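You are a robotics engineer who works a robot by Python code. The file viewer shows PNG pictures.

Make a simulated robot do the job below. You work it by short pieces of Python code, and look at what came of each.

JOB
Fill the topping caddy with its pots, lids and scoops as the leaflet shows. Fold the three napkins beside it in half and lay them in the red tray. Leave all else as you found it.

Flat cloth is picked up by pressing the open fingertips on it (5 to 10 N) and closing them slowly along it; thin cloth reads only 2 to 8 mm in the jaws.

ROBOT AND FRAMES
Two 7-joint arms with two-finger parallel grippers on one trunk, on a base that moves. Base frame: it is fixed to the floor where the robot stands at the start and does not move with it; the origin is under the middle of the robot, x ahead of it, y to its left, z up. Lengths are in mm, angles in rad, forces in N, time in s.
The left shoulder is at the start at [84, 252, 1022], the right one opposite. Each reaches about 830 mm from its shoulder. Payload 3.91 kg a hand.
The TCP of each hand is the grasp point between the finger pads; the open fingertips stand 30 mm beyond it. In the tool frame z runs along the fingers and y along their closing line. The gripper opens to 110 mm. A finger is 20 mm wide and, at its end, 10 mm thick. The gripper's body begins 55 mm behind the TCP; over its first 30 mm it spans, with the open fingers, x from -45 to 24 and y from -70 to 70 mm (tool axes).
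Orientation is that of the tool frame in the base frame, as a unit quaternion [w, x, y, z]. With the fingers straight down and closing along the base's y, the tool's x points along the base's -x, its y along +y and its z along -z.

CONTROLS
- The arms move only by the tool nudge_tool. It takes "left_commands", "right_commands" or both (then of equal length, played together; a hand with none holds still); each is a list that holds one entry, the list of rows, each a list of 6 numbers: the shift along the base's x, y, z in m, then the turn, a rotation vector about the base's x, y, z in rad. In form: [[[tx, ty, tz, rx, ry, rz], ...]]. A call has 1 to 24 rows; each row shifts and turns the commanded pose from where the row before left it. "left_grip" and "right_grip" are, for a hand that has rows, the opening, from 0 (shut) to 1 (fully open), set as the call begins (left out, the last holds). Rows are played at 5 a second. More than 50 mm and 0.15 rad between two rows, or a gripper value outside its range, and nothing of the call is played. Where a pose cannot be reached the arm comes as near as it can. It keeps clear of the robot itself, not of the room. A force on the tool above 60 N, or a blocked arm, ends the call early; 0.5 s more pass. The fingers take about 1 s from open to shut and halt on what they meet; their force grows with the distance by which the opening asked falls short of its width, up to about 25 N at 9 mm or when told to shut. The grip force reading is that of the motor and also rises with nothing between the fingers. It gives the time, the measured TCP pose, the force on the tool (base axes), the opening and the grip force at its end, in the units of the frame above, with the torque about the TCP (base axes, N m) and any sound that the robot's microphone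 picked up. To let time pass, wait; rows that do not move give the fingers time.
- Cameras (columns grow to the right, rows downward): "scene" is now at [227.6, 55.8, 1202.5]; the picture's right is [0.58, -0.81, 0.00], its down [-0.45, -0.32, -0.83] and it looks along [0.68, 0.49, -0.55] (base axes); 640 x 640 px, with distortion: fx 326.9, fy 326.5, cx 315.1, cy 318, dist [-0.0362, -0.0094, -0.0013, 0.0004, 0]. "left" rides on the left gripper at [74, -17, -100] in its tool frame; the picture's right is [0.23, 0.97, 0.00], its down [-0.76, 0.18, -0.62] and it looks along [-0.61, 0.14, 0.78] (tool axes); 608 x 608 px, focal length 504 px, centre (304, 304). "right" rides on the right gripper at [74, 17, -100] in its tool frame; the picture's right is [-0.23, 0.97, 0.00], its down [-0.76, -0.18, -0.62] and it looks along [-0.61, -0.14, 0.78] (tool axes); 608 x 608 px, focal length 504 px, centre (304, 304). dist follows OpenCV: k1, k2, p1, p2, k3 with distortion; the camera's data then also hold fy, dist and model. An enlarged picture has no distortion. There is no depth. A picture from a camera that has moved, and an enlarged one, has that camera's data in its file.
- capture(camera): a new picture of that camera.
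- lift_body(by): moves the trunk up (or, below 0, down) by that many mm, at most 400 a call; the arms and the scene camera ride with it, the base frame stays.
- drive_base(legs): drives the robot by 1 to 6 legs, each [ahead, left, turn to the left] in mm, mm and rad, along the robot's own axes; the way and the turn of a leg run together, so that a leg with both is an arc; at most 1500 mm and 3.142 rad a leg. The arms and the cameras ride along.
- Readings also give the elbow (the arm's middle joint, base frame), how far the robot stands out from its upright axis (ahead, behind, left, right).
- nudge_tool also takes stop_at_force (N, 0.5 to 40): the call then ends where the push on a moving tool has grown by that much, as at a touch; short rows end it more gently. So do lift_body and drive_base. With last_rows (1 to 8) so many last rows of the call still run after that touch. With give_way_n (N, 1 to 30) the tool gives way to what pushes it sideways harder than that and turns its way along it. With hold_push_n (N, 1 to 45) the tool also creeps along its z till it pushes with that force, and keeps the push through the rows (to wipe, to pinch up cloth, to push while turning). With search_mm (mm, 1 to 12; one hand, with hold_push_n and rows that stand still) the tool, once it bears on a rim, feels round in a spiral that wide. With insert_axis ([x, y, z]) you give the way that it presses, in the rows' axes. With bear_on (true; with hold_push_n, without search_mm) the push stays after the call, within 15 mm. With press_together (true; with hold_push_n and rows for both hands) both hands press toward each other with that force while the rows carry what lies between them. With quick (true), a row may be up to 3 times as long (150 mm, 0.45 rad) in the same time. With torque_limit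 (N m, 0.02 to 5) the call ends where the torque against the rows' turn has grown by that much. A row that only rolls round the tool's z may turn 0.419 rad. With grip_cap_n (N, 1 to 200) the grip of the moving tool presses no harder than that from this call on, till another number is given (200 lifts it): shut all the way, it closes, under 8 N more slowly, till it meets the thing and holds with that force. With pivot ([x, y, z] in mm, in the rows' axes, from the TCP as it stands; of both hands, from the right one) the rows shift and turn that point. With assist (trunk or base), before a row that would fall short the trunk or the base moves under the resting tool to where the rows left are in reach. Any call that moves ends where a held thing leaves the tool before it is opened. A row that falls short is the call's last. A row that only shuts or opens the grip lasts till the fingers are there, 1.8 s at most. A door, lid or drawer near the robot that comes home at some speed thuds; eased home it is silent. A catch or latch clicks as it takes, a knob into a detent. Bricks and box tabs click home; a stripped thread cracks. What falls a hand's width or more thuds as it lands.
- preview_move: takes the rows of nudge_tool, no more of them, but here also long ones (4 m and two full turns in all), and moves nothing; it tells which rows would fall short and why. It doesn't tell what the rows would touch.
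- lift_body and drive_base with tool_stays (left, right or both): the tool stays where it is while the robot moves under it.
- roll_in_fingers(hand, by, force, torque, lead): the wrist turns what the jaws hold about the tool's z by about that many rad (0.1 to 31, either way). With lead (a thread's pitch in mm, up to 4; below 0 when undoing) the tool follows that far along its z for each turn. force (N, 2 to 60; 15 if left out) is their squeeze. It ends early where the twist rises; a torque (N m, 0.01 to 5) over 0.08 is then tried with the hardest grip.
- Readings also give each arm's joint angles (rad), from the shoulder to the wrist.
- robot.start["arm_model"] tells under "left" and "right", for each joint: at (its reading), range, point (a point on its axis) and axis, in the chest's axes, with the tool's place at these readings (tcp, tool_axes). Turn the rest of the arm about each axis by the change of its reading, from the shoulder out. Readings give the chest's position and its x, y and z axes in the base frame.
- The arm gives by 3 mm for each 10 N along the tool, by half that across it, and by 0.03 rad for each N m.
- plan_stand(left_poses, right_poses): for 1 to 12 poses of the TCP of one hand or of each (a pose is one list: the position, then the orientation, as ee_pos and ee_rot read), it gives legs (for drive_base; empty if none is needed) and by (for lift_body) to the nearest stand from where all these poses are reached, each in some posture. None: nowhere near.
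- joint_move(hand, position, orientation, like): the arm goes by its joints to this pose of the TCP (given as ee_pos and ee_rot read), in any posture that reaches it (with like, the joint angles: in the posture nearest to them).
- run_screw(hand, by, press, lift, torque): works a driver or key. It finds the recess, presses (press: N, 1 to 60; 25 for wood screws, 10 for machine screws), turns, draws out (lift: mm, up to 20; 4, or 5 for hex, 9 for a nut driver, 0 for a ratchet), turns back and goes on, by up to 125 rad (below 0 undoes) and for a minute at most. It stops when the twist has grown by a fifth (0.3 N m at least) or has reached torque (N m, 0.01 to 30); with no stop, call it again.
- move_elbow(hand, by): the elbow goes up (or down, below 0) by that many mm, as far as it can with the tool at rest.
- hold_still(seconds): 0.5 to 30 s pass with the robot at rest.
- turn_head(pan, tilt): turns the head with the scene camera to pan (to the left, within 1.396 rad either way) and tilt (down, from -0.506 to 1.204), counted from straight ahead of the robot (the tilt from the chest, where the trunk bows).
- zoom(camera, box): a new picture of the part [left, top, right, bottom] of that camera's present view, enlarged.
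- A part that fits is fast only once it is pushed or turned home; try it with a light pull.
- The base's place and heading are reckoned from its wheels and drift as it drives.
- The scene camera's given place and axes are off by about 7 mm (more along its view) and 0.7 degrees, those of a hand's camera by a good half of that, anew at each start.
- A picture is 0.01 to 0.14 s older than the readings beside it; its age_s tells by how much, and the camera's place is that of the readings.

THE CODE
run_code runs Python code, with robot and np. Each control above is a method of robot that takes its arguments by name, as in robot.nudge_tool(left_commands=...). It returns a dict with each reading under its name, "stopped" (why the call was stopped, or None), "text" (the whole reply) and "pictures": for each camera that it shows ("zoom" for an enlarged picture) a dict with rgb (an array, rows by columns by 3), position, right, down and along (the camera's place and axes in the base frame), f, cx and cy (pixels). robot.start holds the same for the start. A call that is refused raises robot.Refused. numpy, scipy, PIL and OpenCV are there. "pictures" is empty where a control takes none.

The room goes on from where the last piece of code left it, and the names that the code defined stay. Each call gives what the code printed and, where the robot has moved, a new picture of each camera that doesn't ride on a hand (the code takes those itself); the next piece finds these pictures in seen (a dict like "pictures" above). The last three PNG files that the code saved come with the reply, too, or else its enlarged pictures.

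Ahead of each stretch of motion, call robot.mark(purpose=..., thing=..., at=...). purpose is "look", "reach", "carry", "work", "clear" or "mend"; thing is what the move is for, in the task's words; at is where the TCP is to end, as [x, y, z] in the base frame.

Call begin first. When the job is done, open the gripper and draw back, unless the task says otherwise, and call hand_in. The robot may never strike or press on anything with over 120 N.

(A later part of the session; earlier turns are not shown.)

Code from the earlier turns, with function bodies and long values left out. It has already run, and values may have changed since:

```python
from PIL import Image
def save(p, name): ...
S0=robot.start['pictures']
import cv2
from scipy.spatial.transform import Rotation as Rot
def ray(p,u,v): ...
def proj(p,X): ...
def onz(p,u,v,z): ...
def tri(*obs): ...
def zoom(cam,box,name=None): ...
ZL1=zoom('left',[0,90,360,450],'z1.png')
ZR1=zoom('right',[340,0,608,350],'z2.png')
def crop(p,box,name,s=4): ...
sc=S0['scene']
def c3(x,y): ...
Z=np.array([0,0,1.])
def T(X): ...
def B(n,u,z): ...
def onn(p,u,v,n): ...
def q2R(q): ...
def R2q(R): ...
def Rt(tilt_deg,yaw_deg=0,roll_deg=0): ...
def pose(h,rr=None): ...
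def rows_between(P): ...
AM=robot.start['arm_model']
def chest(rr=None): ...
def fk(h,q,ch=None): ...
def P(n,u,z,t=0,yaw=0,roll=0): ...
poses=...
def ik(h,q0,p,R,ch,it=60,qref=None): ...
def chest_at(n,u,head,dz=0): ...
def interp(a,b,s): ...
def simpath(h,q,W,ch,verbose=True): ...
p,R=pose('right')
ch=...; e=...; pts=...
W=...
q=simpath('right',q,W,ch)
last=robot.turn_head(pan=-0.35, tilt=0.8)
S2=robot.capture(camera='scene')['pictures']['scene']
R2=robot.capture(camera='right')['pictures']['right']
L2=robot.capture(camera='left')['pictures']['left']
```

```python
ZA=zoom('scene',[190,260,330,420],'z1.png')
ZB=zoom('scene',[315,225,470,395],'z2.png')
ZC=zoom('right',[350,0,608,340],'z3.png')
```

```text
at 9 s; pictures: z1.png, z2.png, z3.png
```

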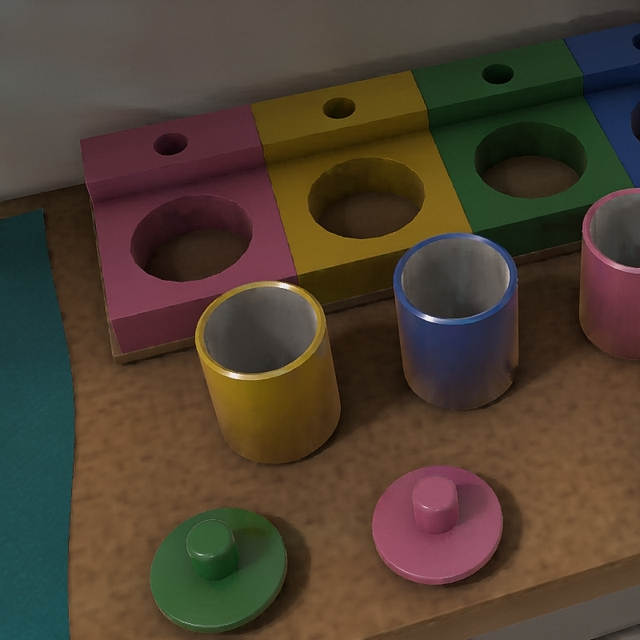

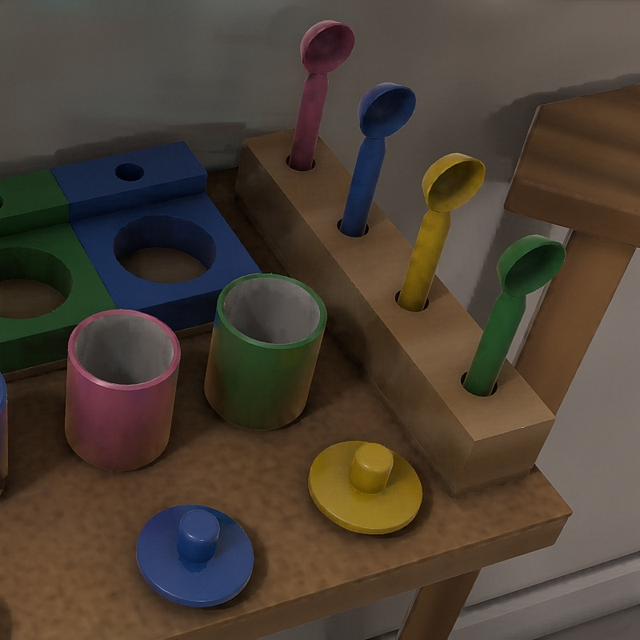

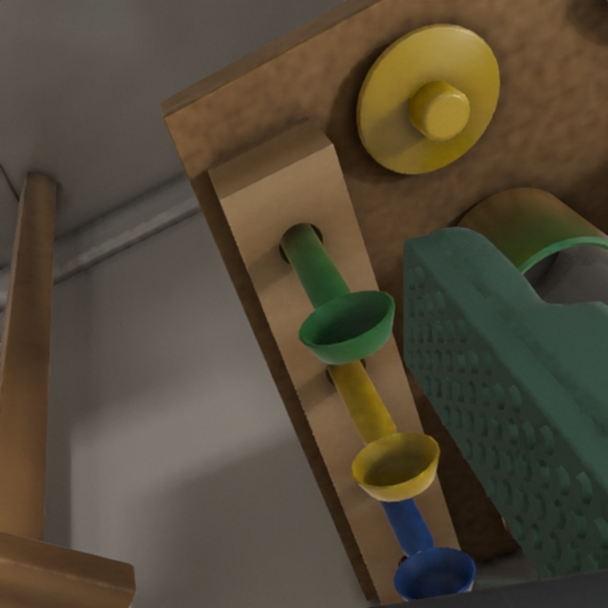

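```python
from scipy.optimize import least_squares
OBS=[]  # (pic, camname, standid, name, u, v, sigma)
def add(p,cam,st,d,sig=1.5):
    for k,(u,v) in d.items(): OBS.append((p,cam,st,k,u,v,sig))
add(ZA,'scene',1,dict(Hp=(192,238),Hy=(366,198),Hg=(531,160),hp=(171,144),hy=(339,107.5),hg=(498,74),Py=(260.5,330.5),Pb=(455.5,278.5),Kg=(210,538),Kp=(435,492),cBL=(81,140),cFL=(111,320),tealBR=(42,210)))
add(ZB,'scene',1,dict(Hb=(165,249),hb=(129.5,172),Pp=(123.5,349.5),Pg=(271,311),Kb=(199,523.5),Ky=(374,457),rp=(301,162),rb=(353,228),ry=(412,299),rg=(480,383),rFL=(475,440),rFR=(555,418),tc=(572,514),Bg=(535,264),By=(456,182),Bb=(389,110),Bp=(329,46)))
add(ZC,'right',1,dict(Ky=(446,115),rg=(301,245),ry=(346,375),rFL=(333,144),rFR=(218,200),tc=(163,110),Bg=(347,320),By=(396,460)),2.5)
add(ZR1,'right',0,dict(Ky=(462,107),rg=(321,234),rFL=(353,138),rFR=(242,193),tc=(186,104),Bg=(367,309),By=(413,445)),2.5)
add(ZL1,'left',0,dict(Kg=(525,161),Kp=(333,146),Kb=(63,140),Py=(450,326),Pb=(280,330),Hp=(497,423),Hy=(352,424),Hg=(208,426),hp=(499,503),hy=(361,505),cBL=(567,521),cFL=(571,375)))
add(S0['left'],'left',0,dict(tealBR=(361,371),tealFR=(388,122)),1.0)
add(S2,'scene',1,dict(tealFR=(199,439),tealFL=(3,488)),1.0)
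add(L2,'left',1,dict(tealFL=(199,208)),1.0)
add(sc,'scene',0,{k:(200+x/3,320+y/3) for k,(x,y) in dict(Kg=(77,303),Kp=(202,361),Kb=(414,444),Ky=(601,493),Py=(190,203),Pb=(317,240),Pp=(458,282),Pg=(597,322),Hp=(230,136),Hy=(341,168),Hg=(461,201),Hb=(591,236),hp=(261,77),hy=(368,104),hg=(483,134),hb=(606,164),rg=(747,492),Bg=(790,400),By=(791,294),Bb=(792,209),Bp=(795,137),cBL=(222,53),tc=(778,672)).items()},0.7)
CAL={c:np.zeros(6) for c in ('scene','left','right')}
def corr(p,cam,cal=None,st=None):
    x=(cal or CAL)[cam]; A=np.stack([p['right'],p['down'],p['along']],1).astype(float)
    pos=np.array(p['position'],float)+A@x[:3]; A=A@Rot.from_rotvec(x[3:]).as_matrix()
    if st is not None:
        Rz=Rot.from_rotvec(Z*st[2]).as_matrix(); pos=Rz@pos+np.array([st[0],st[1],0]); A=Rz@A
    o=dict(p); o.update(position=pos,right=A[:,0],down=A[:,1],along=A[:,2]); return o
PT={}
def bundle(groups=(),ref=1,verbose=True,known={}):
    global CAL,PT,ST
    names=sorted({o[3] for o in OBS}); sts=sorted({o[2] for o in OBS}-{ref})
    pics={}
    for o in OBS: pics.setdefault(id(o[0]),[]).append(o)
    X0=[]
    for k in names:
        ob=[(o[0],o[4],o[5]) for o in OBS if o[3]==k]
        X0.append(PT[k] if k in PT else (tri(*ob)[0] if len(ob)>1 else onz(*ob[0],800)))
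    x0=np.r_[CAL['scene'],CAL['left'],CAL['right'],np.zeros(3*len(sts)),np.ravel(X0)]
    def unp(x):
        cal=dict(scene=x[:6],left=x[6:12],right=x[12:18]); st={s:x[18+3*i:21+3*i] for i,s in enumerate(sts)}
        X=dict(zip(names,x[18+3*len(sts):].reshape(-1,3))); return cal,st,X
    def res(x,split=False):
        cal,st,X=unp(x); r=[]
        for os_ in pics.values():
            p=corr(os_[0][0],os_[0][1],cal,st.get(os_[0][2]))
            e=(np.atleast_2d(proj(p,[X[o[3]] for o in os_]))-np.array([[o[4],o[5]] for o in os_]))
            if split: print(os_[0][1],os_[0][2],{o[3]:tuple(np.round(ee,1)) for o,ee in zip(os_,e) if np.abs(ee).max()>1.5*o[6]},'rms %.1f'%np.sqrt((e**2).mean()))
            r.append((e/np.array([[o[6]] for o in os_])).ravel())
        r.append(cal['scene']/[4,4,6,.008,.008,.008])
        for c in('left','right'): r.append(cal[c]/[3,3,3,.005,.005,.005])
        for s in sts: r.append(st[s]/[8,8,.012])
        for g in groups:
            zz=np.array([X[k][2] for k in g if k in X]); r.append((zz-zz.mean())/0.3)
        for k,(v,s) in known.items(): r.append((X[k]-v)/s)
        return np.concatenate(r)
    s=least_squares(res,x0,loss='soft_l1',x_scale='jac')
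    CAL,ST,PT=unp(s.x)
    if verbose:
        res(s.x,True)
        for c in CAL: print(c,CAL[c][:3],np.degrees(CAL[c][3:]).round(2).tolist())
        print({k:v.round(3).tolist() for k,v in ST.items()})
        for k in names: print(k,T(PT[k]))
G=[['Hp','Hy','Hg','Hb','cFL'],['hp','hy','hg','hb','cBL'],['Pp','Py','Pg','Pb'],['Kp','Ky','Kg','Kb'],['rp','ry','rg','rb','rFL','rFR'],['Bp','By','Bg','Bb'],['tc','tealBR','tealFR','tealFL']]
bundle(G)
```

```text
scene 1 {} rms 0.5
scene 1 {} rms 0.6
right 1 {} rms 1.5
right 0 {} rms 1.2
left 0 {'cFL': (np.float64(-0.1), np.float64(-3.5))} rms 0.9
left 0 {} rms 0.5
scene 1 {} rms 0.5
left 1 {} rms 0.1
scene 0 {'tc': (np.float64(-0.1), np.float64(1.1))} rms 0.3
scene [-1.9 -2.6 11.7] [0.05, 0.22, -0.26]
left [-1.3 -3.  -2.5] [0.04, -0.18, 0.04]
right [2.7 6.  3.9] [-0.15, 0.09, 0.06]
{0: [2.318, 0.746, 0.014]}
Bb [626.6 -86.1 861.6]
Bg [517.6 -84.7 861.6]
Bp [682.2 -87.4 861.6]
By [572.1 -85.2 861.5]
Hb [658.4   1.5 778.5]
Hg [659.3  77.8 778.5]
Hp [661.2 230.2 778.5]
Hy [660.  154.2 778.5]
Kb [500.2  58.1 778.9]
Kg [513.7 247.8 778.9]
Kp [505.1 169.  779. ]
Ky [507.2 -26.6 778.9]
Pb [579.2 137.4 804.1]
Pg [578.3 -10.8 804.2]
Pp [578.4  59.6 804.2]
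Py [578.8 213.3 804.1]
cBL [723.9 266.5 791.9]
cFL [627.2 268.2 778.5]
hb [705.8   1.6 791.9]
hg [706.5  77.5 791.9]
hp [708.2 229.4 791.9]
hy [707.9 153.6 791.9]
rFL [494.8 -64.4 789.1]
rFR [ 494.1 -104.3  789. ]
rb [631.2 -86.8 789.1]
rg [521.7 -85.1 789.1]
rp [687.3 -88.5 789.1]
ry [578.  -86.5 789.1]
tc [ 469.3 -109.8  749.4]
tealBR [732.1 293.8 749.4]
tealFL [490.7 551.4 749.4]
tealFR [480.8 303.1 749.4]
at 9 s; pictures: none, as the robot has not moved
```

```python
th=0.268
N=np.array([np.cos(th),np.sin(th),0]); U=np.array([-np.sin(th),np.cos(th),0])
def circ(c,r,ax1=None,ax2=None,n=48):
    ax1=N if ax1 is None else ax1; ax2=U if ax2 is None else ax2
    a=np.linspace(0,2*np.pi,n+1)[:,None]; return np.array(c)+r*(np.cos(a)*ax1+np.sin(a)*ax2)
def overlay(p,curves,name,s=1.5,gain=1.0,dots=True):
    im=cv2.resize(np.clip(p['rgb']*float(gain),0,255).astype(np.uint8),None,fx=s,fy=s,interpolation=cv2.INTER_CUBIC)
    for c in curves:
        c=np.atleast_2d(c)
        if ((c-p['position'])@p['along']).min()<10: continue
        uv=np.atleast_2d(proj(p,c))*s-0.5
        if len(uv)==1: cv2.drawMarker(im,tuple(int(round(x)) for x in uv[0]),(0,255,255),cv2.MARKER_CROSS,12,1)
        elif dots and len(uv)>10:
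            for a in uv: cv2.circle(im,(int(a[0]*16),int(a[1]*16)),16,(0,255,255),-1,cv2.LINE_AA,4)
        else: cv2.polylines(im,[(uv*16).astype(np.int32)],False,(0,255,255),1,cv2.LINE_AA,4)
    Image.fromarray(im).save(name)
def model():
    C=[]
    for c in 'pygb':
        C+=[circ(PT['H'+c],26),circ(PT['h'+c],7.5,n=16),circ(PT['P'+c],24),circ(PT['P'+c]-55*Z,24),circ(PT['K'+c],8,n=16),circ(PT['K'+c]-20*Z,25),circ(PT['r'+c],7.5,n=16),circ(PT['B'+c],14,U,Z,24),circ(PT['r'+c]+30*Z,6,n=16)]
    return C
overlay(corr(ZA,'scene'),model(),'z1.png',gain=1.5); overlay(corr(ZB,'scene'),model(),'z2.png',gain=1.5)
for k in sorted(PT): print(k,T(PT[k]))
```

```text
Bb [627.6 -78.5 861.6]
Bg [518.6 -78.5 861.6]
Bp [683.2 -79.2 861.6]
By [573.  -78.3 861.5]
Hb [658.3   9.4 778.5]
Hg [658.3  85.7 778.5]
Hp [658.4 238.1 778.5]
Hy [658.1 162.1 778.5]
Kb [499.5  64.1 778.9]
Kg [510.7 253.9 778.9]
Kp [503.1 175.  779. ]
Ky [507.5 -20.5 778.9]
Pb [577.5 144.4 804.1]
Pg [578.4  -3.9 804.2]
Pp [577.6  66.5 804.2]
Py [576.2 220.2 804.1]
cBL [720.7 275.2 791.9]
cFL [624.  275.8 778.5]
hb [705.7  10.  791.9]
hg [705.5  85.9 791.9]
hp [705.4 237.9 791.9]
hy [706.  162.1 791.9]
rFL [495.6 -58.4 789.1]
rFR [495.3 -98.3 789. ]
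rb [632.2 -79.2 789.1]
rg [522.7 -78.9 789.1]
rp [688.3 -80.3 789.1]
ry [579.  -79.6 789.1]
tc [ 470.6 -104.2  749.4]
tealBR [728.5 302.6 749.4]
tealFL [484.1 557.2 749.4]
tealFR [477.2 308.9 749.4]
at 9 s; pictures: z1.png, z2.png
```

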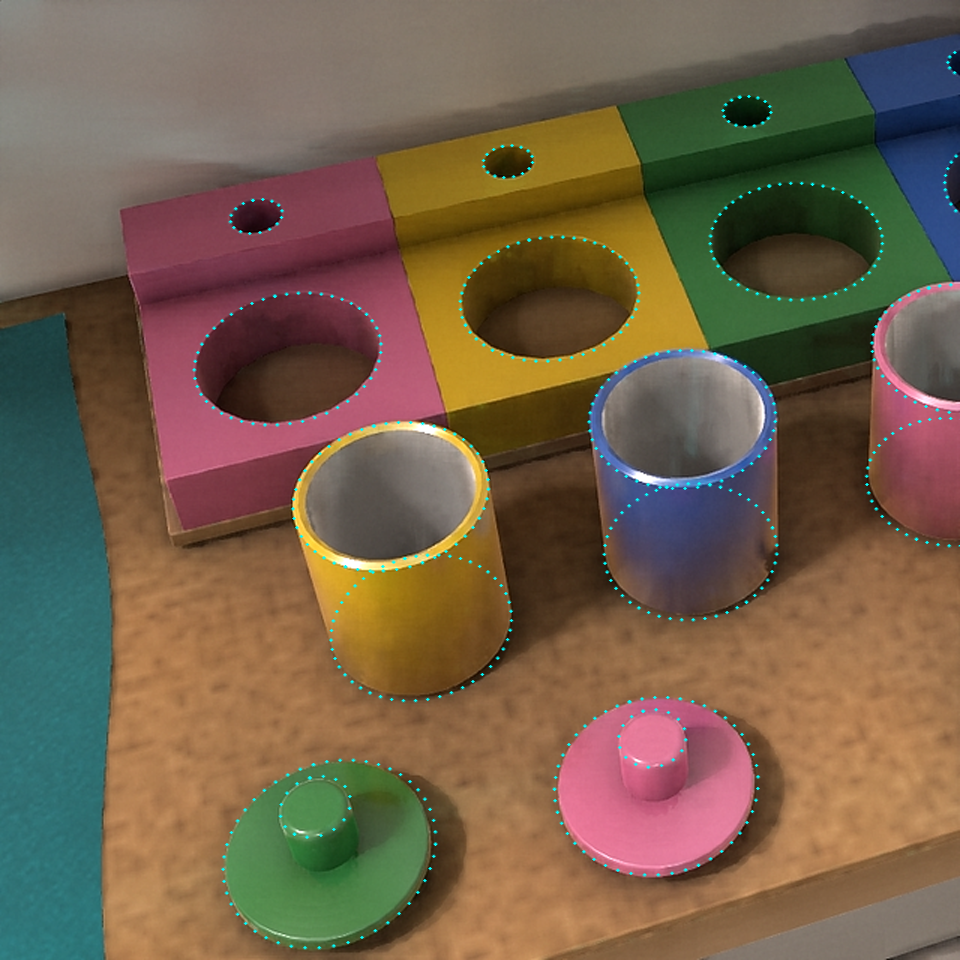

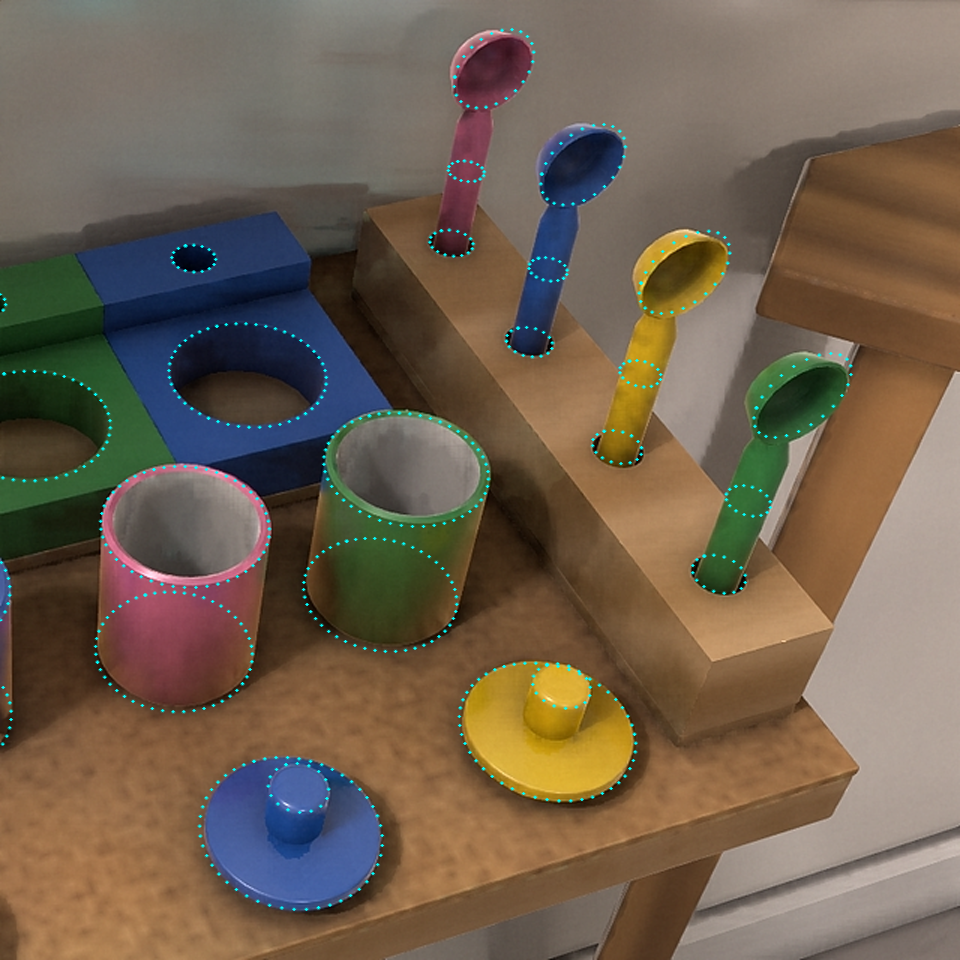

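```python
def densify(W,rad=25):
    # W: list of (p,R); rounds the corners with quadratic beziers
    out=[W[0]]
    for i in range(1,len(W)):
        a,b=W[i-1],W[i]
        if i<len(W)-1:
            c=W[i+1]; r_=rad[i-1] if hasattr(rad,'__len__') else rad
            la=max(np.linalg.norm(b[0]-a[0]),1e-6); lc=max(np.linalg.norm(c[0]-b[0]),1e-6)
            s0=interp(a,b,1-min(0.5,r_/la)); s1=interp(b,c,min(0.5,r_/lc))
            st=out[-1]
            out+=[interp(st,s0,s) for s in np.linspace(0,1,12)[1:]]
            out+=[interp(interp(s0,b,s),interp(b,s1,s),s) for s in np.linspace(0,1,10)[1:]]
        else:
            st=out[-1]; out+=[interp(st,b,s) for s in np.linspace(0,1,12)[1:]]
    return out
def plen(D,v,w):
    return np.r_[0,np.cumsum([max(np.linalg.norm(b[0]-a[0])/v,(b[1]*a[1].inv()).magnitude()/w,1e-9) for a,b in zip(D[:-1],D[1:])])]
def prof(n,e0=True,e1=True):
    wts=np.ones(n)
    if n>=3:
        for k,f in enumerate((0.35,0.7)):
            if k<n//2:
                if e0: wts[k]=min(wts[k],f)
                if e1: wts[-1-k]=min(wts[-1-k],f)
    return wts
def sample(D,L,n,e0=True,e1=True):
    wts=prof(n,e0,e1); s=np.r_[0,np.cumsum(wts)]/wts.sum()*L[-1]; out=[]
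    for x in s:
        i=min(np.searchsorted(L,x,side='right')-1,len(D)-2); out.append(interp(D[i],D[i+1],(x-L[i])/(L[i+1]-L[i])))
    return out
def nrows(L,e0=True,e1=True):
    n=1
    while prof(n,e0,e1).sum()<L[-1]: n+=1
    return n
def show(rr=None,hs=('left','right')):
    rr=rr or last
    for h in hs:
        p,R=pose(h,rr); z=R.as_matrix()[:,2]; y=R.as_matrix()[:,1]
        print(h,'nuz',T(p),'toolz',np.round(T(z),3).tolist(),'tooly',np.round(T(y),3).tolist(),'F',T(rr[h+'_force']),'open',rr[h+'_opening'],'gf',rr[h+'_grip_force'],'q',rr[h+'_joint angles'],'elb',T(rr[h+'_elbow']))
    extra={k:v for k,v in rr.items() if not k.startswith(('left_','right_')) and k not in('text','pictures','trunk travel left (down, up)','robot x, y, heading','stands out','chest position','chest axes','head pan, tilt')}
    print('  ',extra)
def plan(paths,v=40,w=0.12,rad=25,e0=True,e1=True,start=None):
    DD={h:densify([(start or {}).get(h) or pose(h)]+W,rad) for h,W in paths.items()}
    LL={h:plen(D,v,w) for h,D in DD.items()}
    n=max(nrows(L,e0,e1) for L in LL.values())
    return {h:rows_between(sample(DD[h],LL[h],n,e0,e1)) for h in DD}
def play(rows,grip={},quiet=False,check=True,**kw):
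    global last
    n=len(next(iter(rows.values())))
    k=int(np.ceil(n/24)); m=int(np.ceil(n/k))
    for i in range(0,n,m):
        a={h+'_commands':[rows[h][i:i+m]] for h in rows}
        if check:
            pv=robot.preview_move(**a)
            if 'fall short' in pv['text'] and 'no row' not in pv['text']:
                print('PREVIEW',pv['text']); raise RuntimeError('would fall short')
        if i==0: a.update({h+'_grip':float(np.clip(g/110,0,1)) for h,g in grip.items()})
        last=robot.nudge_tool(**a,**kw)
        if last['stopped']: break
    if not quiet or last['stopped']: show(hs=list(rows))
    return last
def go(h,W,grip=None,v=40,w=0.12,rad=25,e0=True,e1=True,**kw):
    return play(plan({h:W},v,w,rad,e0,e1),{} if grip is None else {h:grip},**kw)
def mark(purpose,thing,at): robot.mark(purpose=purpose,thing=thing,at=[float(round(x,1)) for x in at])
def cap(cam,name=None):
    p=robot.capture(camera=cam)['pictures'][cam]
    if name: save(p,name)
    return p
tg=B(470,-79,875)
rows=plan({'right':[(tg,Rt(35))]})
print(robot.preview_move(right_commands=[rows['right']]))
mark('reach','green scoop',B(514.7,-79,829.5))
play(rows,{'right':38},check=False)
R3=cap('right','r.png')
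overlay(corr(R3,'right'),model(),'z1.png',gain=1.3)
```

```text
{'stopped': None, 'text': 'every row is in reach', 'every row is in reach': '', 'pictures': {}}
right nuz [469.9 -79.1 875.2] toolz [0.575, -0.001, -0.818] tooly [0.003, 1.0, 0.0] F [-0.7  0.1  0.1] open 38.3 gf 0.0 q [2.258, 1.449, -1.627, 2.442, -2.079, 1.271, -2.047] elb [ 171.5 -322.9 1026. ]
   {'stopped': None, 'time_s': 11.0, "right joints allow a turn about the tool's z of": [5.061, -0.873]}
at 11 s; pictures: scene, r.png, z1.png
```

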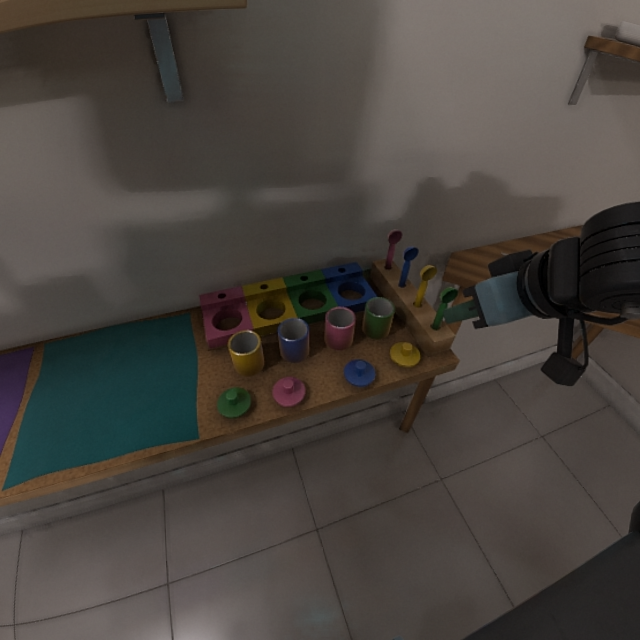

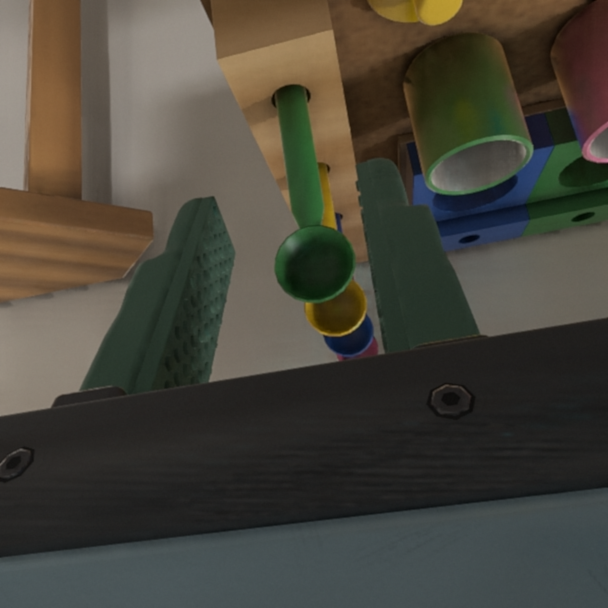

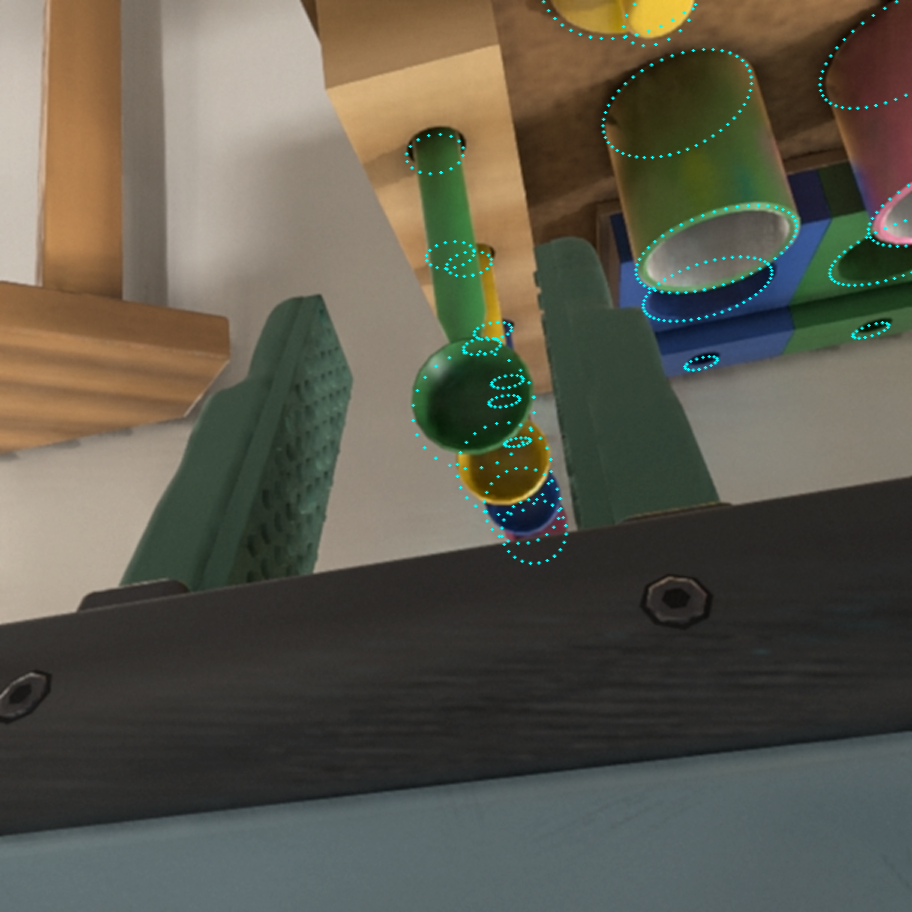

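```python
def fingers(h,rr=None):
    rr=rr or last; p,R=pose(h,rr); o=rr[h+'_opening']/2; C=[]
    for s in(-1,1):
        C.append(p+R.apply([[10,s*o,-20],[10,s*o,30],[-10,s*o,30],[-10,s*o,-20]]))
        C.append(p+R.apply([[10,s*o,30],[10,s*(o+10),30],[-10,s*(o+10),30],[-10,s*o,30]]))
    return C
ZR3=zoom('right',[150,20,470,340])
ZS3=zoom('scene',[400,250,520,370])
overlay(corr(ZR3,'right'),fingers('right'),'z1.png',gain=1.5)
overlay(ZR3,fingers('right'),'z2.png',gain=1.5)
overlay(corr(ZS3,'scene'),fingers('right')+model(),'z3.png',gain=1.8)
```

```text
at 11 s; pictures: z1.png, z2.png, z3.png
```

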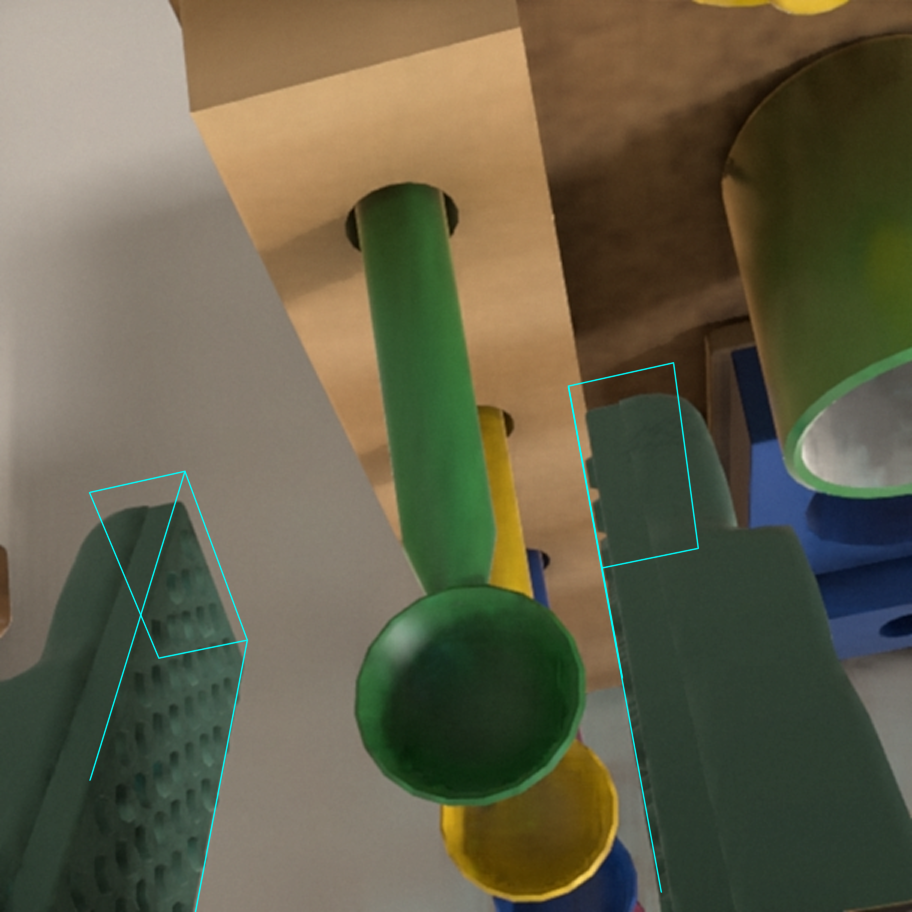

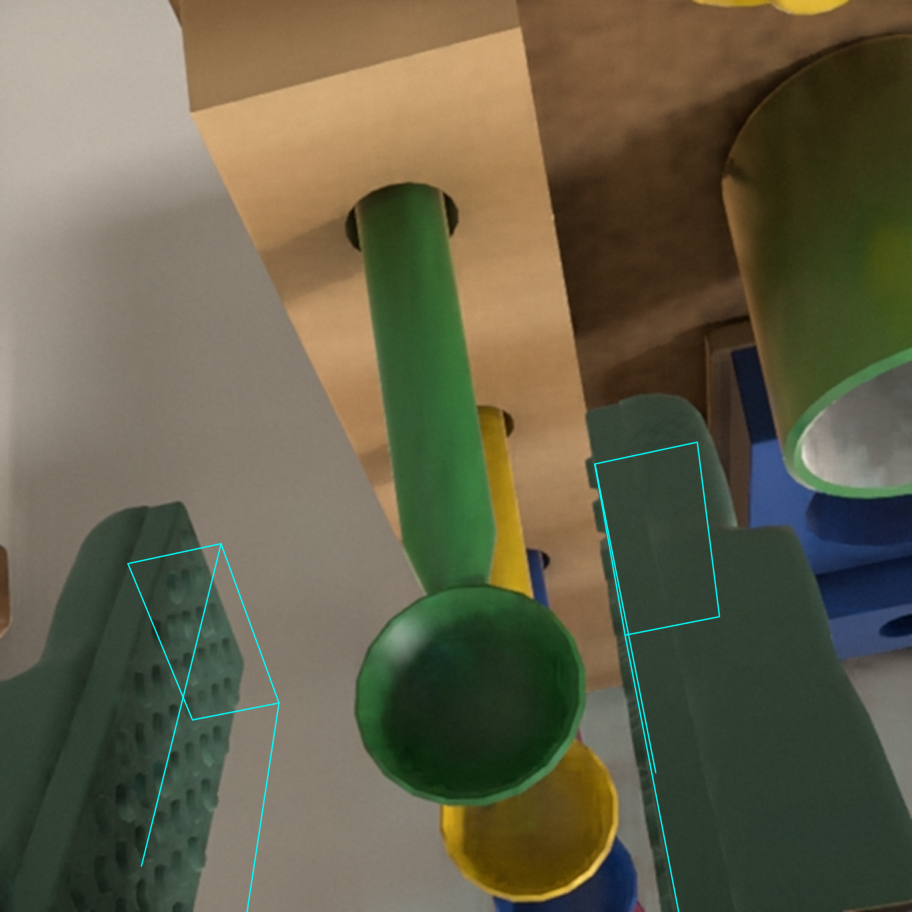

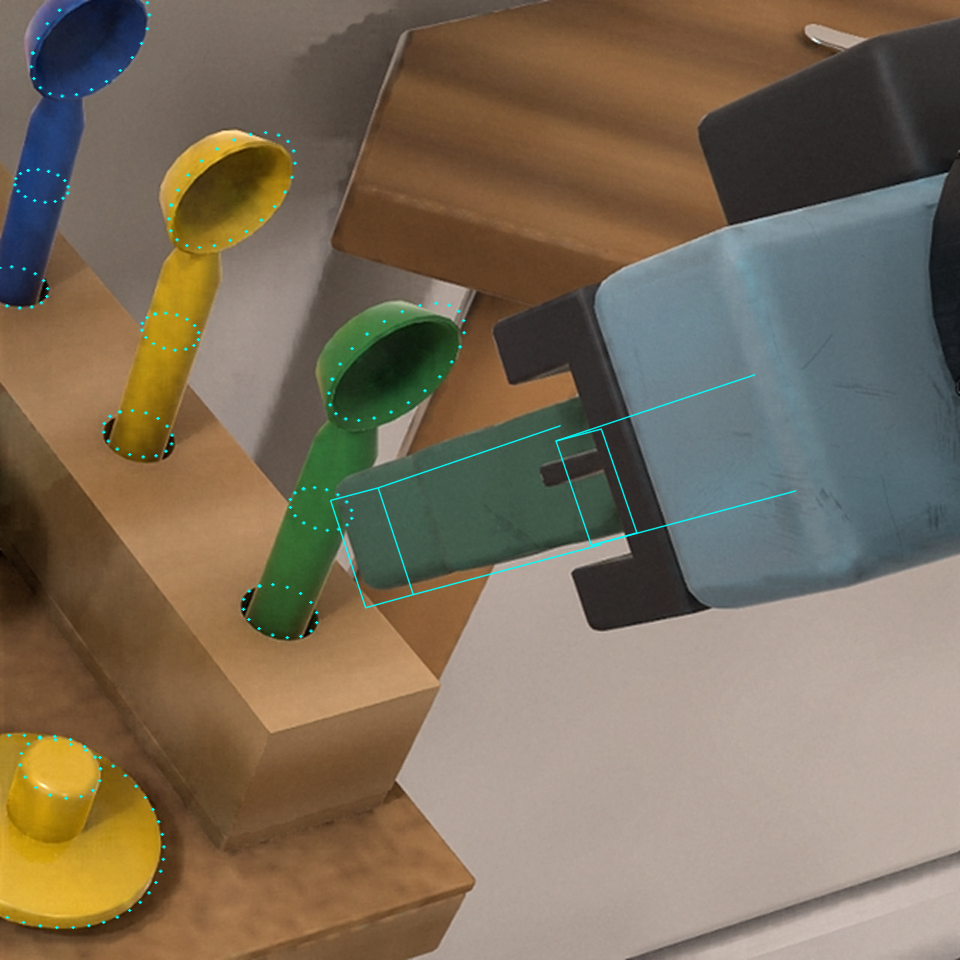

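```python
add(ZR3,'right',1,{k:(x/1.5,y/1.5) for k,(x,y) in dict(rg=(402,223),rFL=(521,29),rFR=(191,111),Bg=(470,694),By=(530,820),f1=(181,502),f2=(243,660),f3=(587,409)).items()},3)
add(R3,'right',1,dict(Pg=(479,164),hb=(468,239),hg=(584,216)),1.2)
p,R=pose('right'); o=last['right_opening']/2
KN={k:(p+R.apply(v),0.7) for k,v in dict(f1=[9.5,-o,30],f2=[-9.5,-o,30],f3=[9.5,o,30]).items()}
for k in KN: PT[k]=KN[k][0]
bundle(G,known=KN)
```

```text
scene 1 {} rms 0.5
scene 1 {} rms 0.7
right 1 {'ry': (np.float64(-1.2), np.float64(-3.8))} rms 1.5
right 0 {} rms 1.1
left 0 {'cFL': (np.float64(-0.1), np.float64(-3.6))} rms 0.9
left 0 {} rms 0.4
scene 1 {} rms 0.6
left 1 {} rms 0.2
scene 0 {'tc': (np.float64(-0.2), np.float64(1.1))} rms 0.3
right 1 {'Bg': (np.float64(0.5), np.float64(4.6))} rms 1.4
right 1 {} rms 0.4
scene [-2.6  0.2 13.8] [-0.02, 0.19, -0.31]
left [-0.5 -5.4  0. ] [0.11, -0.09, 0.03]
right [2.2 3.4 6.3] [-0.15, 0.13, 0.21]
{0: [2.255, 0.84, 0.013]}
Bb [628.7 -78.1 856.4]
Bg [519.1 -78.2 856.3]
Bp [684.4 -78.7 856.4]
By [574.  -78.1 856.4]
Hb [658.7  10.3 773.6]
Hg [658.6  86.8 773.6]
Hp [658.6 239.5 773.6]
Hy [658.4 163.3 773.6]
Kb [499.4  64.9 774.2]
Kg [510.4 255.3 774.2]
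Kp [502.9 176.2 774.2]
Ky [507.7 -19.9 774.2]
Pb [577.2 145.6 799.9]
Pg [578.2  -2.7 800. ]
Pp [577.4  67.6 799.9]
Py [575.8 221.5 799.9]
cBL [720.7 276.7 787.2]
cFL [624.1 277.3 773.6]
f1 [479.4 -98.6 845.4]
f2 [494.9 -98.5 856.2]
f3 [479.5 -59.  845.2]
hb [706.   10.9 787.2]
hg [705.1  87.6 787.3]
hp [705.5 239.3 787.3]
hy [706.  163.5 787.3]
rFL [495.8 -57.9 784.5]
rFR [495.4 -98.  784.4]
rb [632.4 -78.3 784.5]
rg [522.9 -78.3 784.5]
rp [688.5 -79.3 784.5]
ry [579.4 -79.1 784.5]
tc [ 470.4 -103.6  745.2]
tealBR [727.9 304.1 745.2]
tealFL [483.2 558.5 745.2]
tealFR [476.5 310.3 745.2]
at 11 s; pictures: none, as the robot has not moved
```

```python
tg=B(515,-78.3,825)
mark('reach','green scoop',tg)
go('right',[(tg,Rt(35))],v=25)
R4=cap('right'); ZS=zoom('scene',[400,250,520,370])
overlay(corr(R4,'right'),model()+fingers('right'),'z1.png',gain=1.3)
overlay(corr(ZS,'scene'),fingers('right')+model(),'z2.png',gain=1.8)
```

```text
right nuz [515.7 -78.5 824.4] toolz [0.574, 0.003, -0.819] tooly [-0.005, 1.0, 0.0] F [-0.4  0.   0.1] open 38.3 gf 0.0 q [2.217, 1.333, -1.765, 2.276, -2.208, 1.129, -2.025] elb [ 208.7 -312.4 1020. ]
   {'stopped': None, 'time_s': 12.3, "right joints allow a turn about the tool's z of": [5.061, -1.047]}
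at 12 s; pictures: scene, z1.png, z2.png
```

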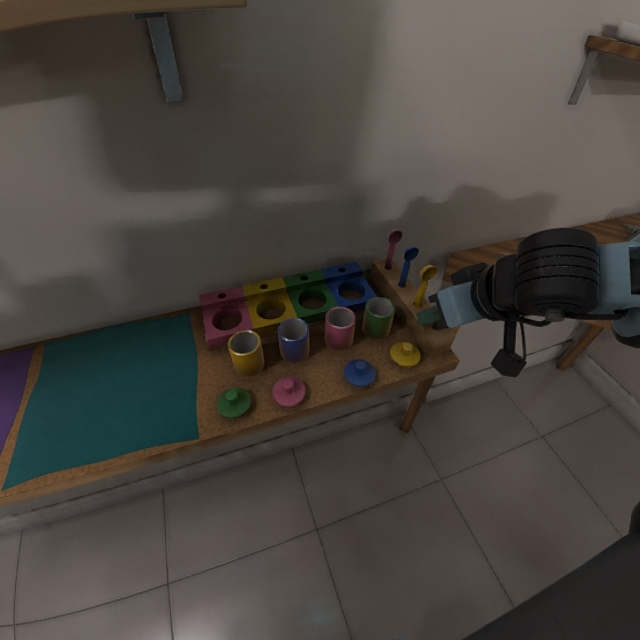

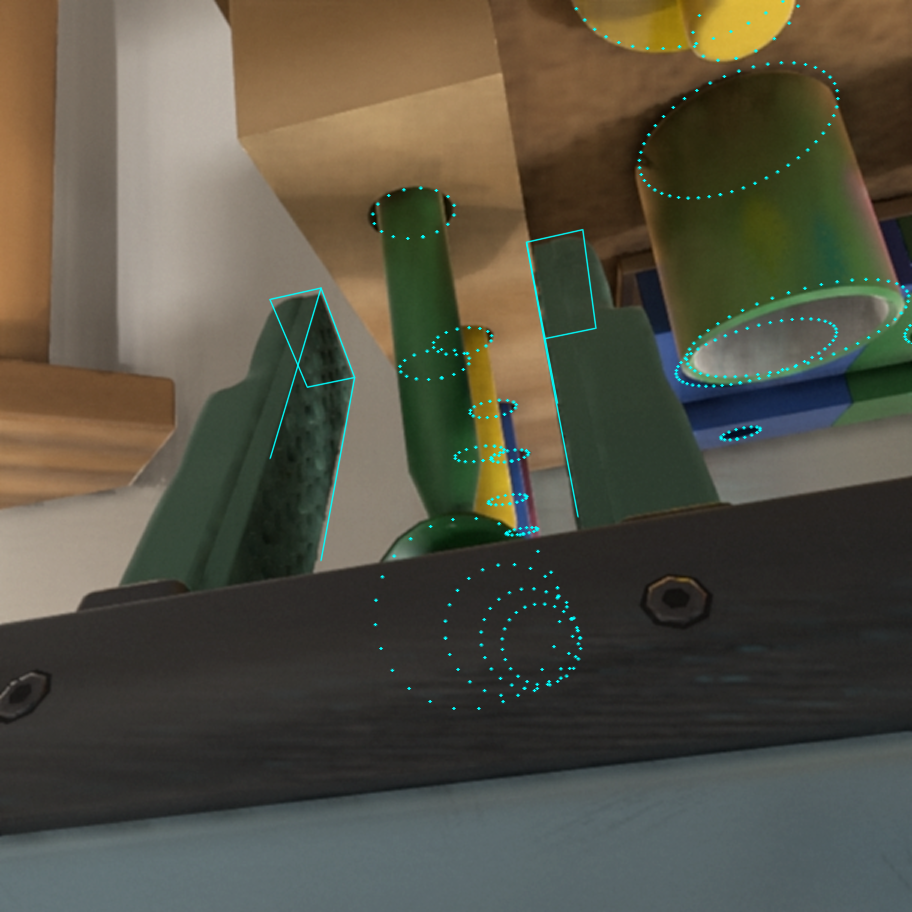

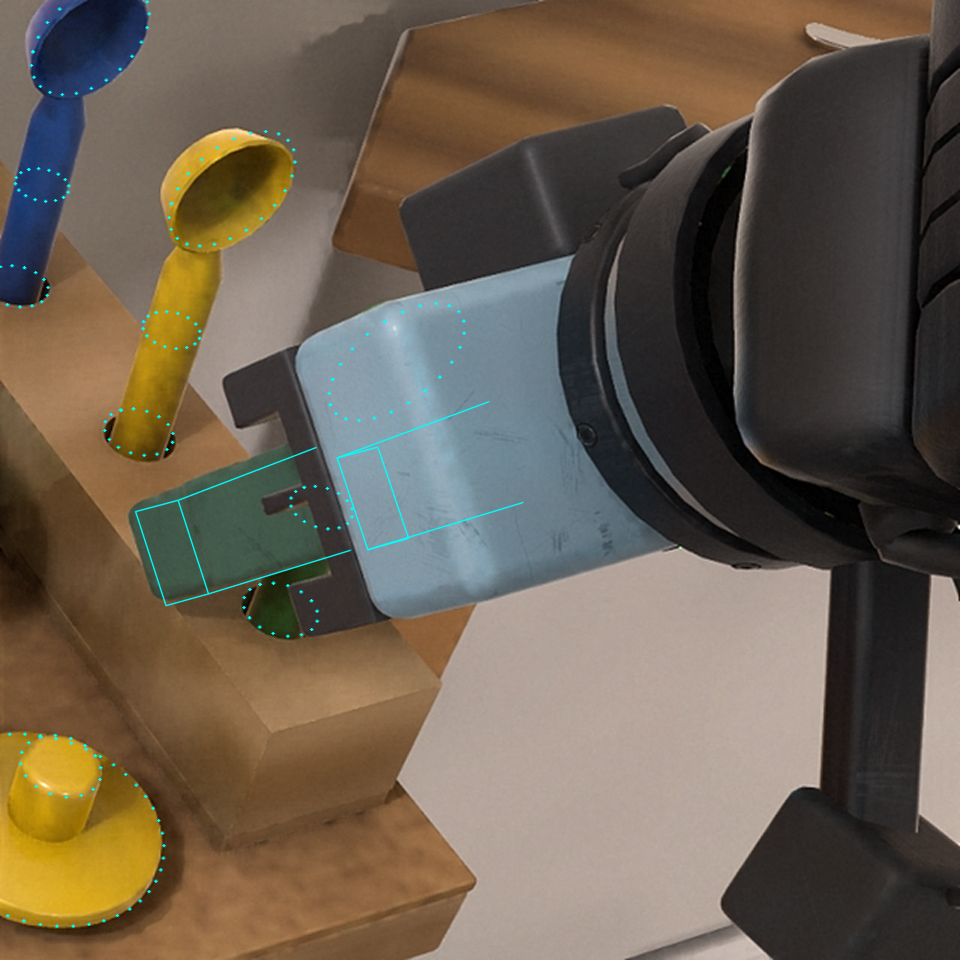

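```python
def still(h,n=1,grip=None,**kw):
    return play({h:[[0.]*6]*n},{} if grip is None else {h:grip},check=False,**kw)
mark('reach','green scoop',pose('right')[0])
still('right',1,0,grip_cap_n=20)
gp=T(pose('right')[0]); print(gp)
R4b=cap('right','r.png')
assert 7<last['right_opening']<14
mark('carry','green scoop',B(697.5,87.4,829))
go('right',[(B(gp[0],gp[1],897),Rt(35)),(B(535,-20,899),Rt(35)),(B(697.8,87.4,895),Rt(35)),(B(697.8,87.4,876),Rt(35))],rad=[20,40,15],v=35)
R5=cap('right'); ZS=zoom('scene',[250,210,370,330])
overlay(corr(R5,'right'),model()+fingers('right'),'z1.png',gain=1.3)
overlay(corr(ZS,'scene'),fingers('right')+model(),'z2.png',gain=1.8)
```

```text
right nuz [515.4 -79.1 824.7] toolz [0.574, 0.006, -0.819] tooly [-0.008, 1.0, 0.001] F [-0.4 -0.2  0. ] open 11.0 gf 16.9 q [2.215, 1.337, -1.763, 2.276, -2.208, 1.127, -2.028] elb [ 207.7 -312.4 1020. ]
   {'stopped': None, 'time_s': 13.6, "right joints allow a turn about the tool's z of": [5.061, -1.047]}
[515.4 -79.1 824.7]
right nuz [697.5  88.6 875.5] toolz [0.575, -0.003, -0.818] tooly [0.003, 1.0, -0.002] F [-0.4 -0.3 -0.1] open 11.0 gf 16.7 q [2.251, 0.579, -1.658, 1.55, -2.044, 1.213, -2.044] elb [ 393.4 -149.4 1042.1]
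   {'stopped': None, 'time_s': 16.4, "right joints allow a turn about the tool's z of": [5.585, -1.047]}
at 16 s; pictures: scene, r.png, z1.png, z2.png
```

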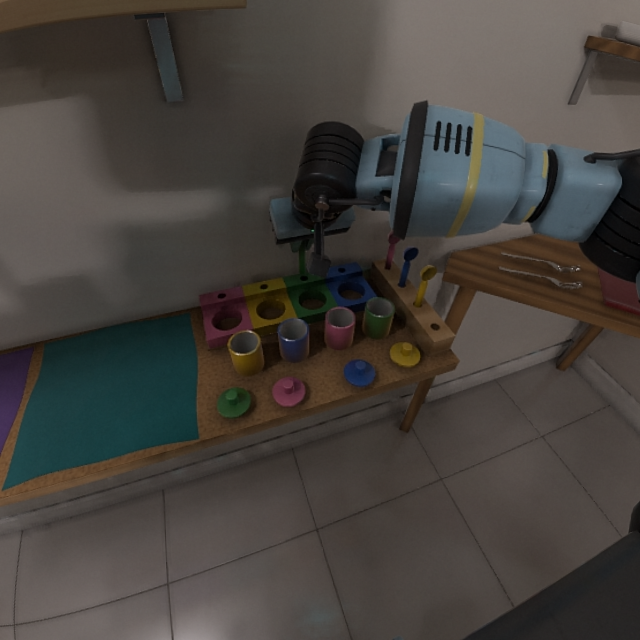

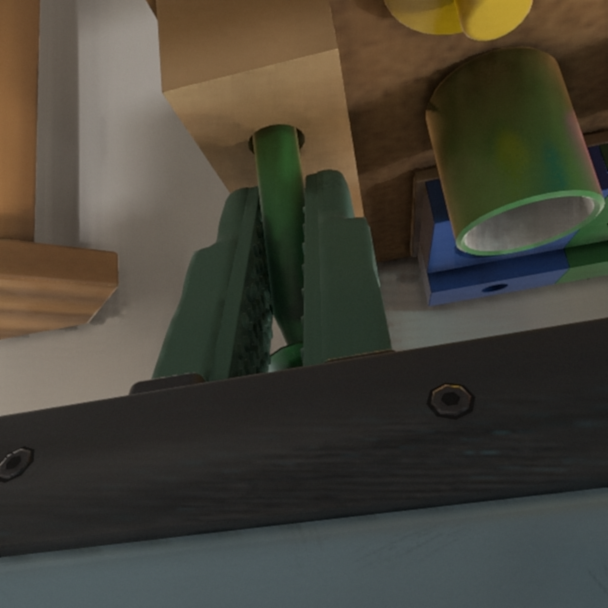

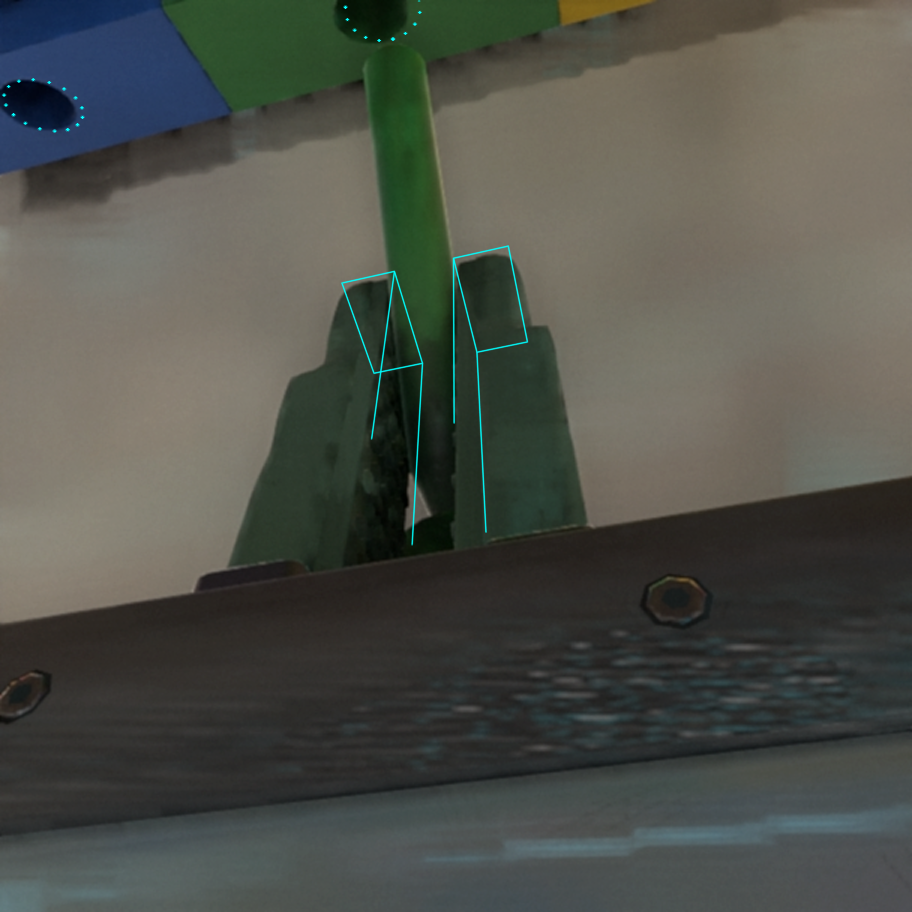

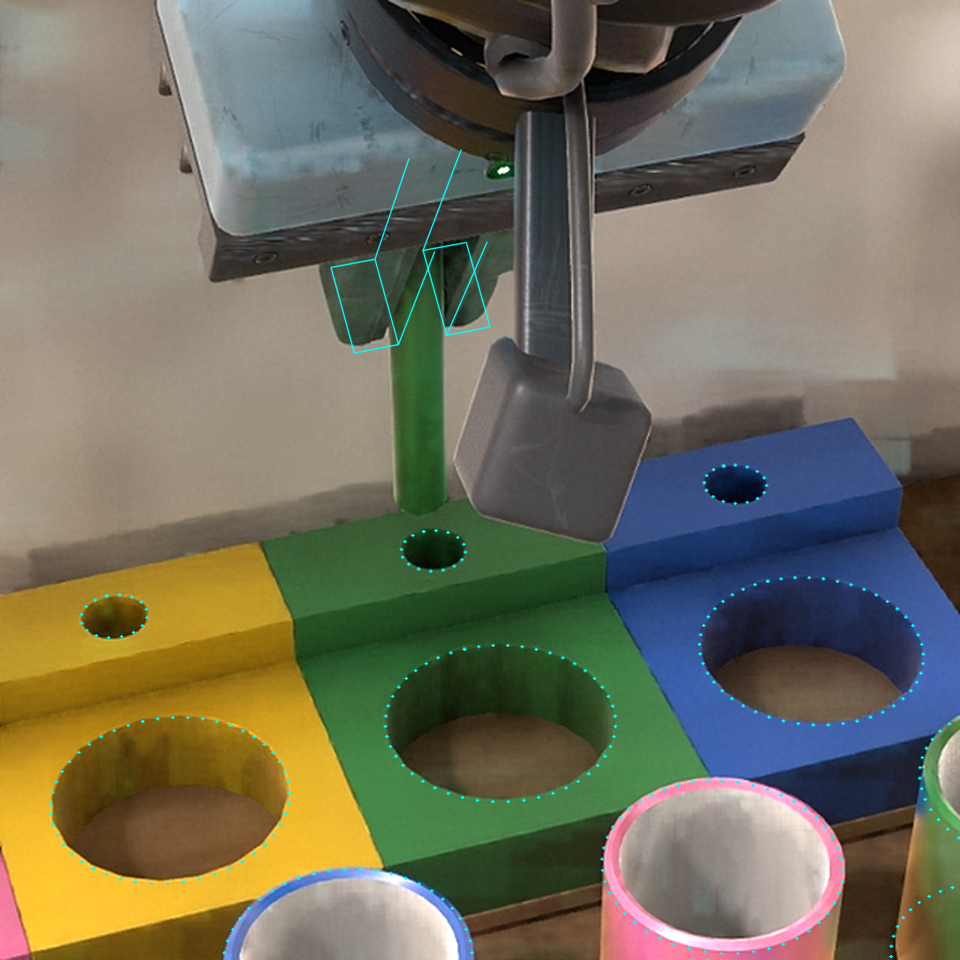

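```python
c=corr(R5,'right'); s=corr(ZS,'scene')
print('holes by hand cam',T(onz(c,372/1.5,12/1.5,787.3)),T(onz(c,37/1.5,105/1.5,787.3)))
print('tip by hand cam',T(onn(c,395/1.5,66/1.5,705)))
print('hole by scene',T(onz(s,433/1.5,550/1.5,787.3)),'tip by scene',T(onn(s,420/1.5,498/1.5,705)))
print(T(tri((c,395/1.5,66/1.5),(s,420/1.5,498/1.5))[0]))
ZT=zoom('right',[180,0,340,160],'z1.png')
```

```text
holes by hand cam [704.9  85.3 787.3] [705.1   9.8 787.3]
tip by hand cam [705.   88.5 801.8]
hole by scene [705.4  87.6 787.3] tip by scene [705.   90.5 803.6]
[707.7  88.8 800.3]
at 16 s; pictures: z1.png
```

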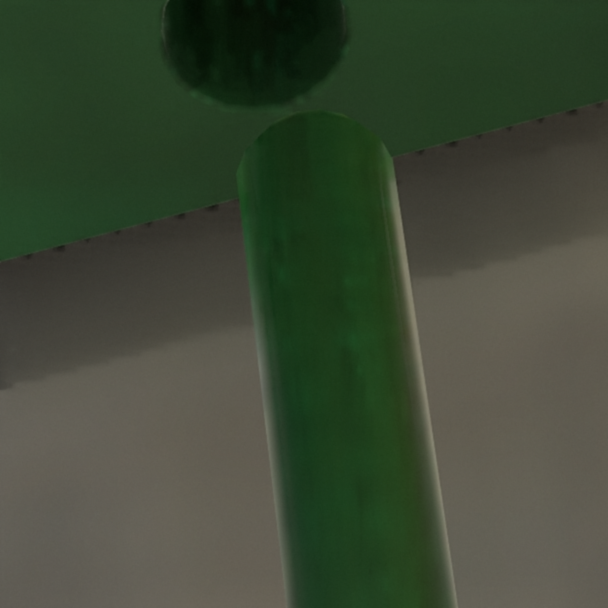

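```python
p=T(pose('right')[0])
go('right',[(B(p[0],p[1]-3.0,868),Rt(35)),(B(p[0],p[1]-3.0,822),Rt(35))],rad=3,v=8,e0=False,e1=False,stop_at_force=4)
R6=cap('right'); ZS=zoom('scene',[250,210,370,330],'z2.png')
overlay(corr(R6,'right'),model()+fingers('right'),'z1.png',gain=1.3)
```

```text
right nuz [698.   85.4 825.6] toolz [0.569, -0.0, -0.823] tooly [0.003, 1.0, 0.001] F [-0.4 -0.1  0.6] open 11.0 gf 16.8 q [2.171, 0.579, -1.686, 1.534, -2.112, 1.145, -2.014] elb [ 393.4 -149.5 1018. ]
   {'stopped': "stopped in row 7 (right hand): the force on the tool changed by as much as was asked; the commanded pose now lies on the row's line, as far along as the tool got", 'time_s': 19.4, "right joints allow a turn about the tool's z of": [5.585, -1.047], 'stopped in row 7 (right hand)': "the force on the tool changed by as much as was asked; the commanded pose now lies on the row's line, as far along as the tool got"}
at 19 s; pictures: scene, z2.png, z1.png
```

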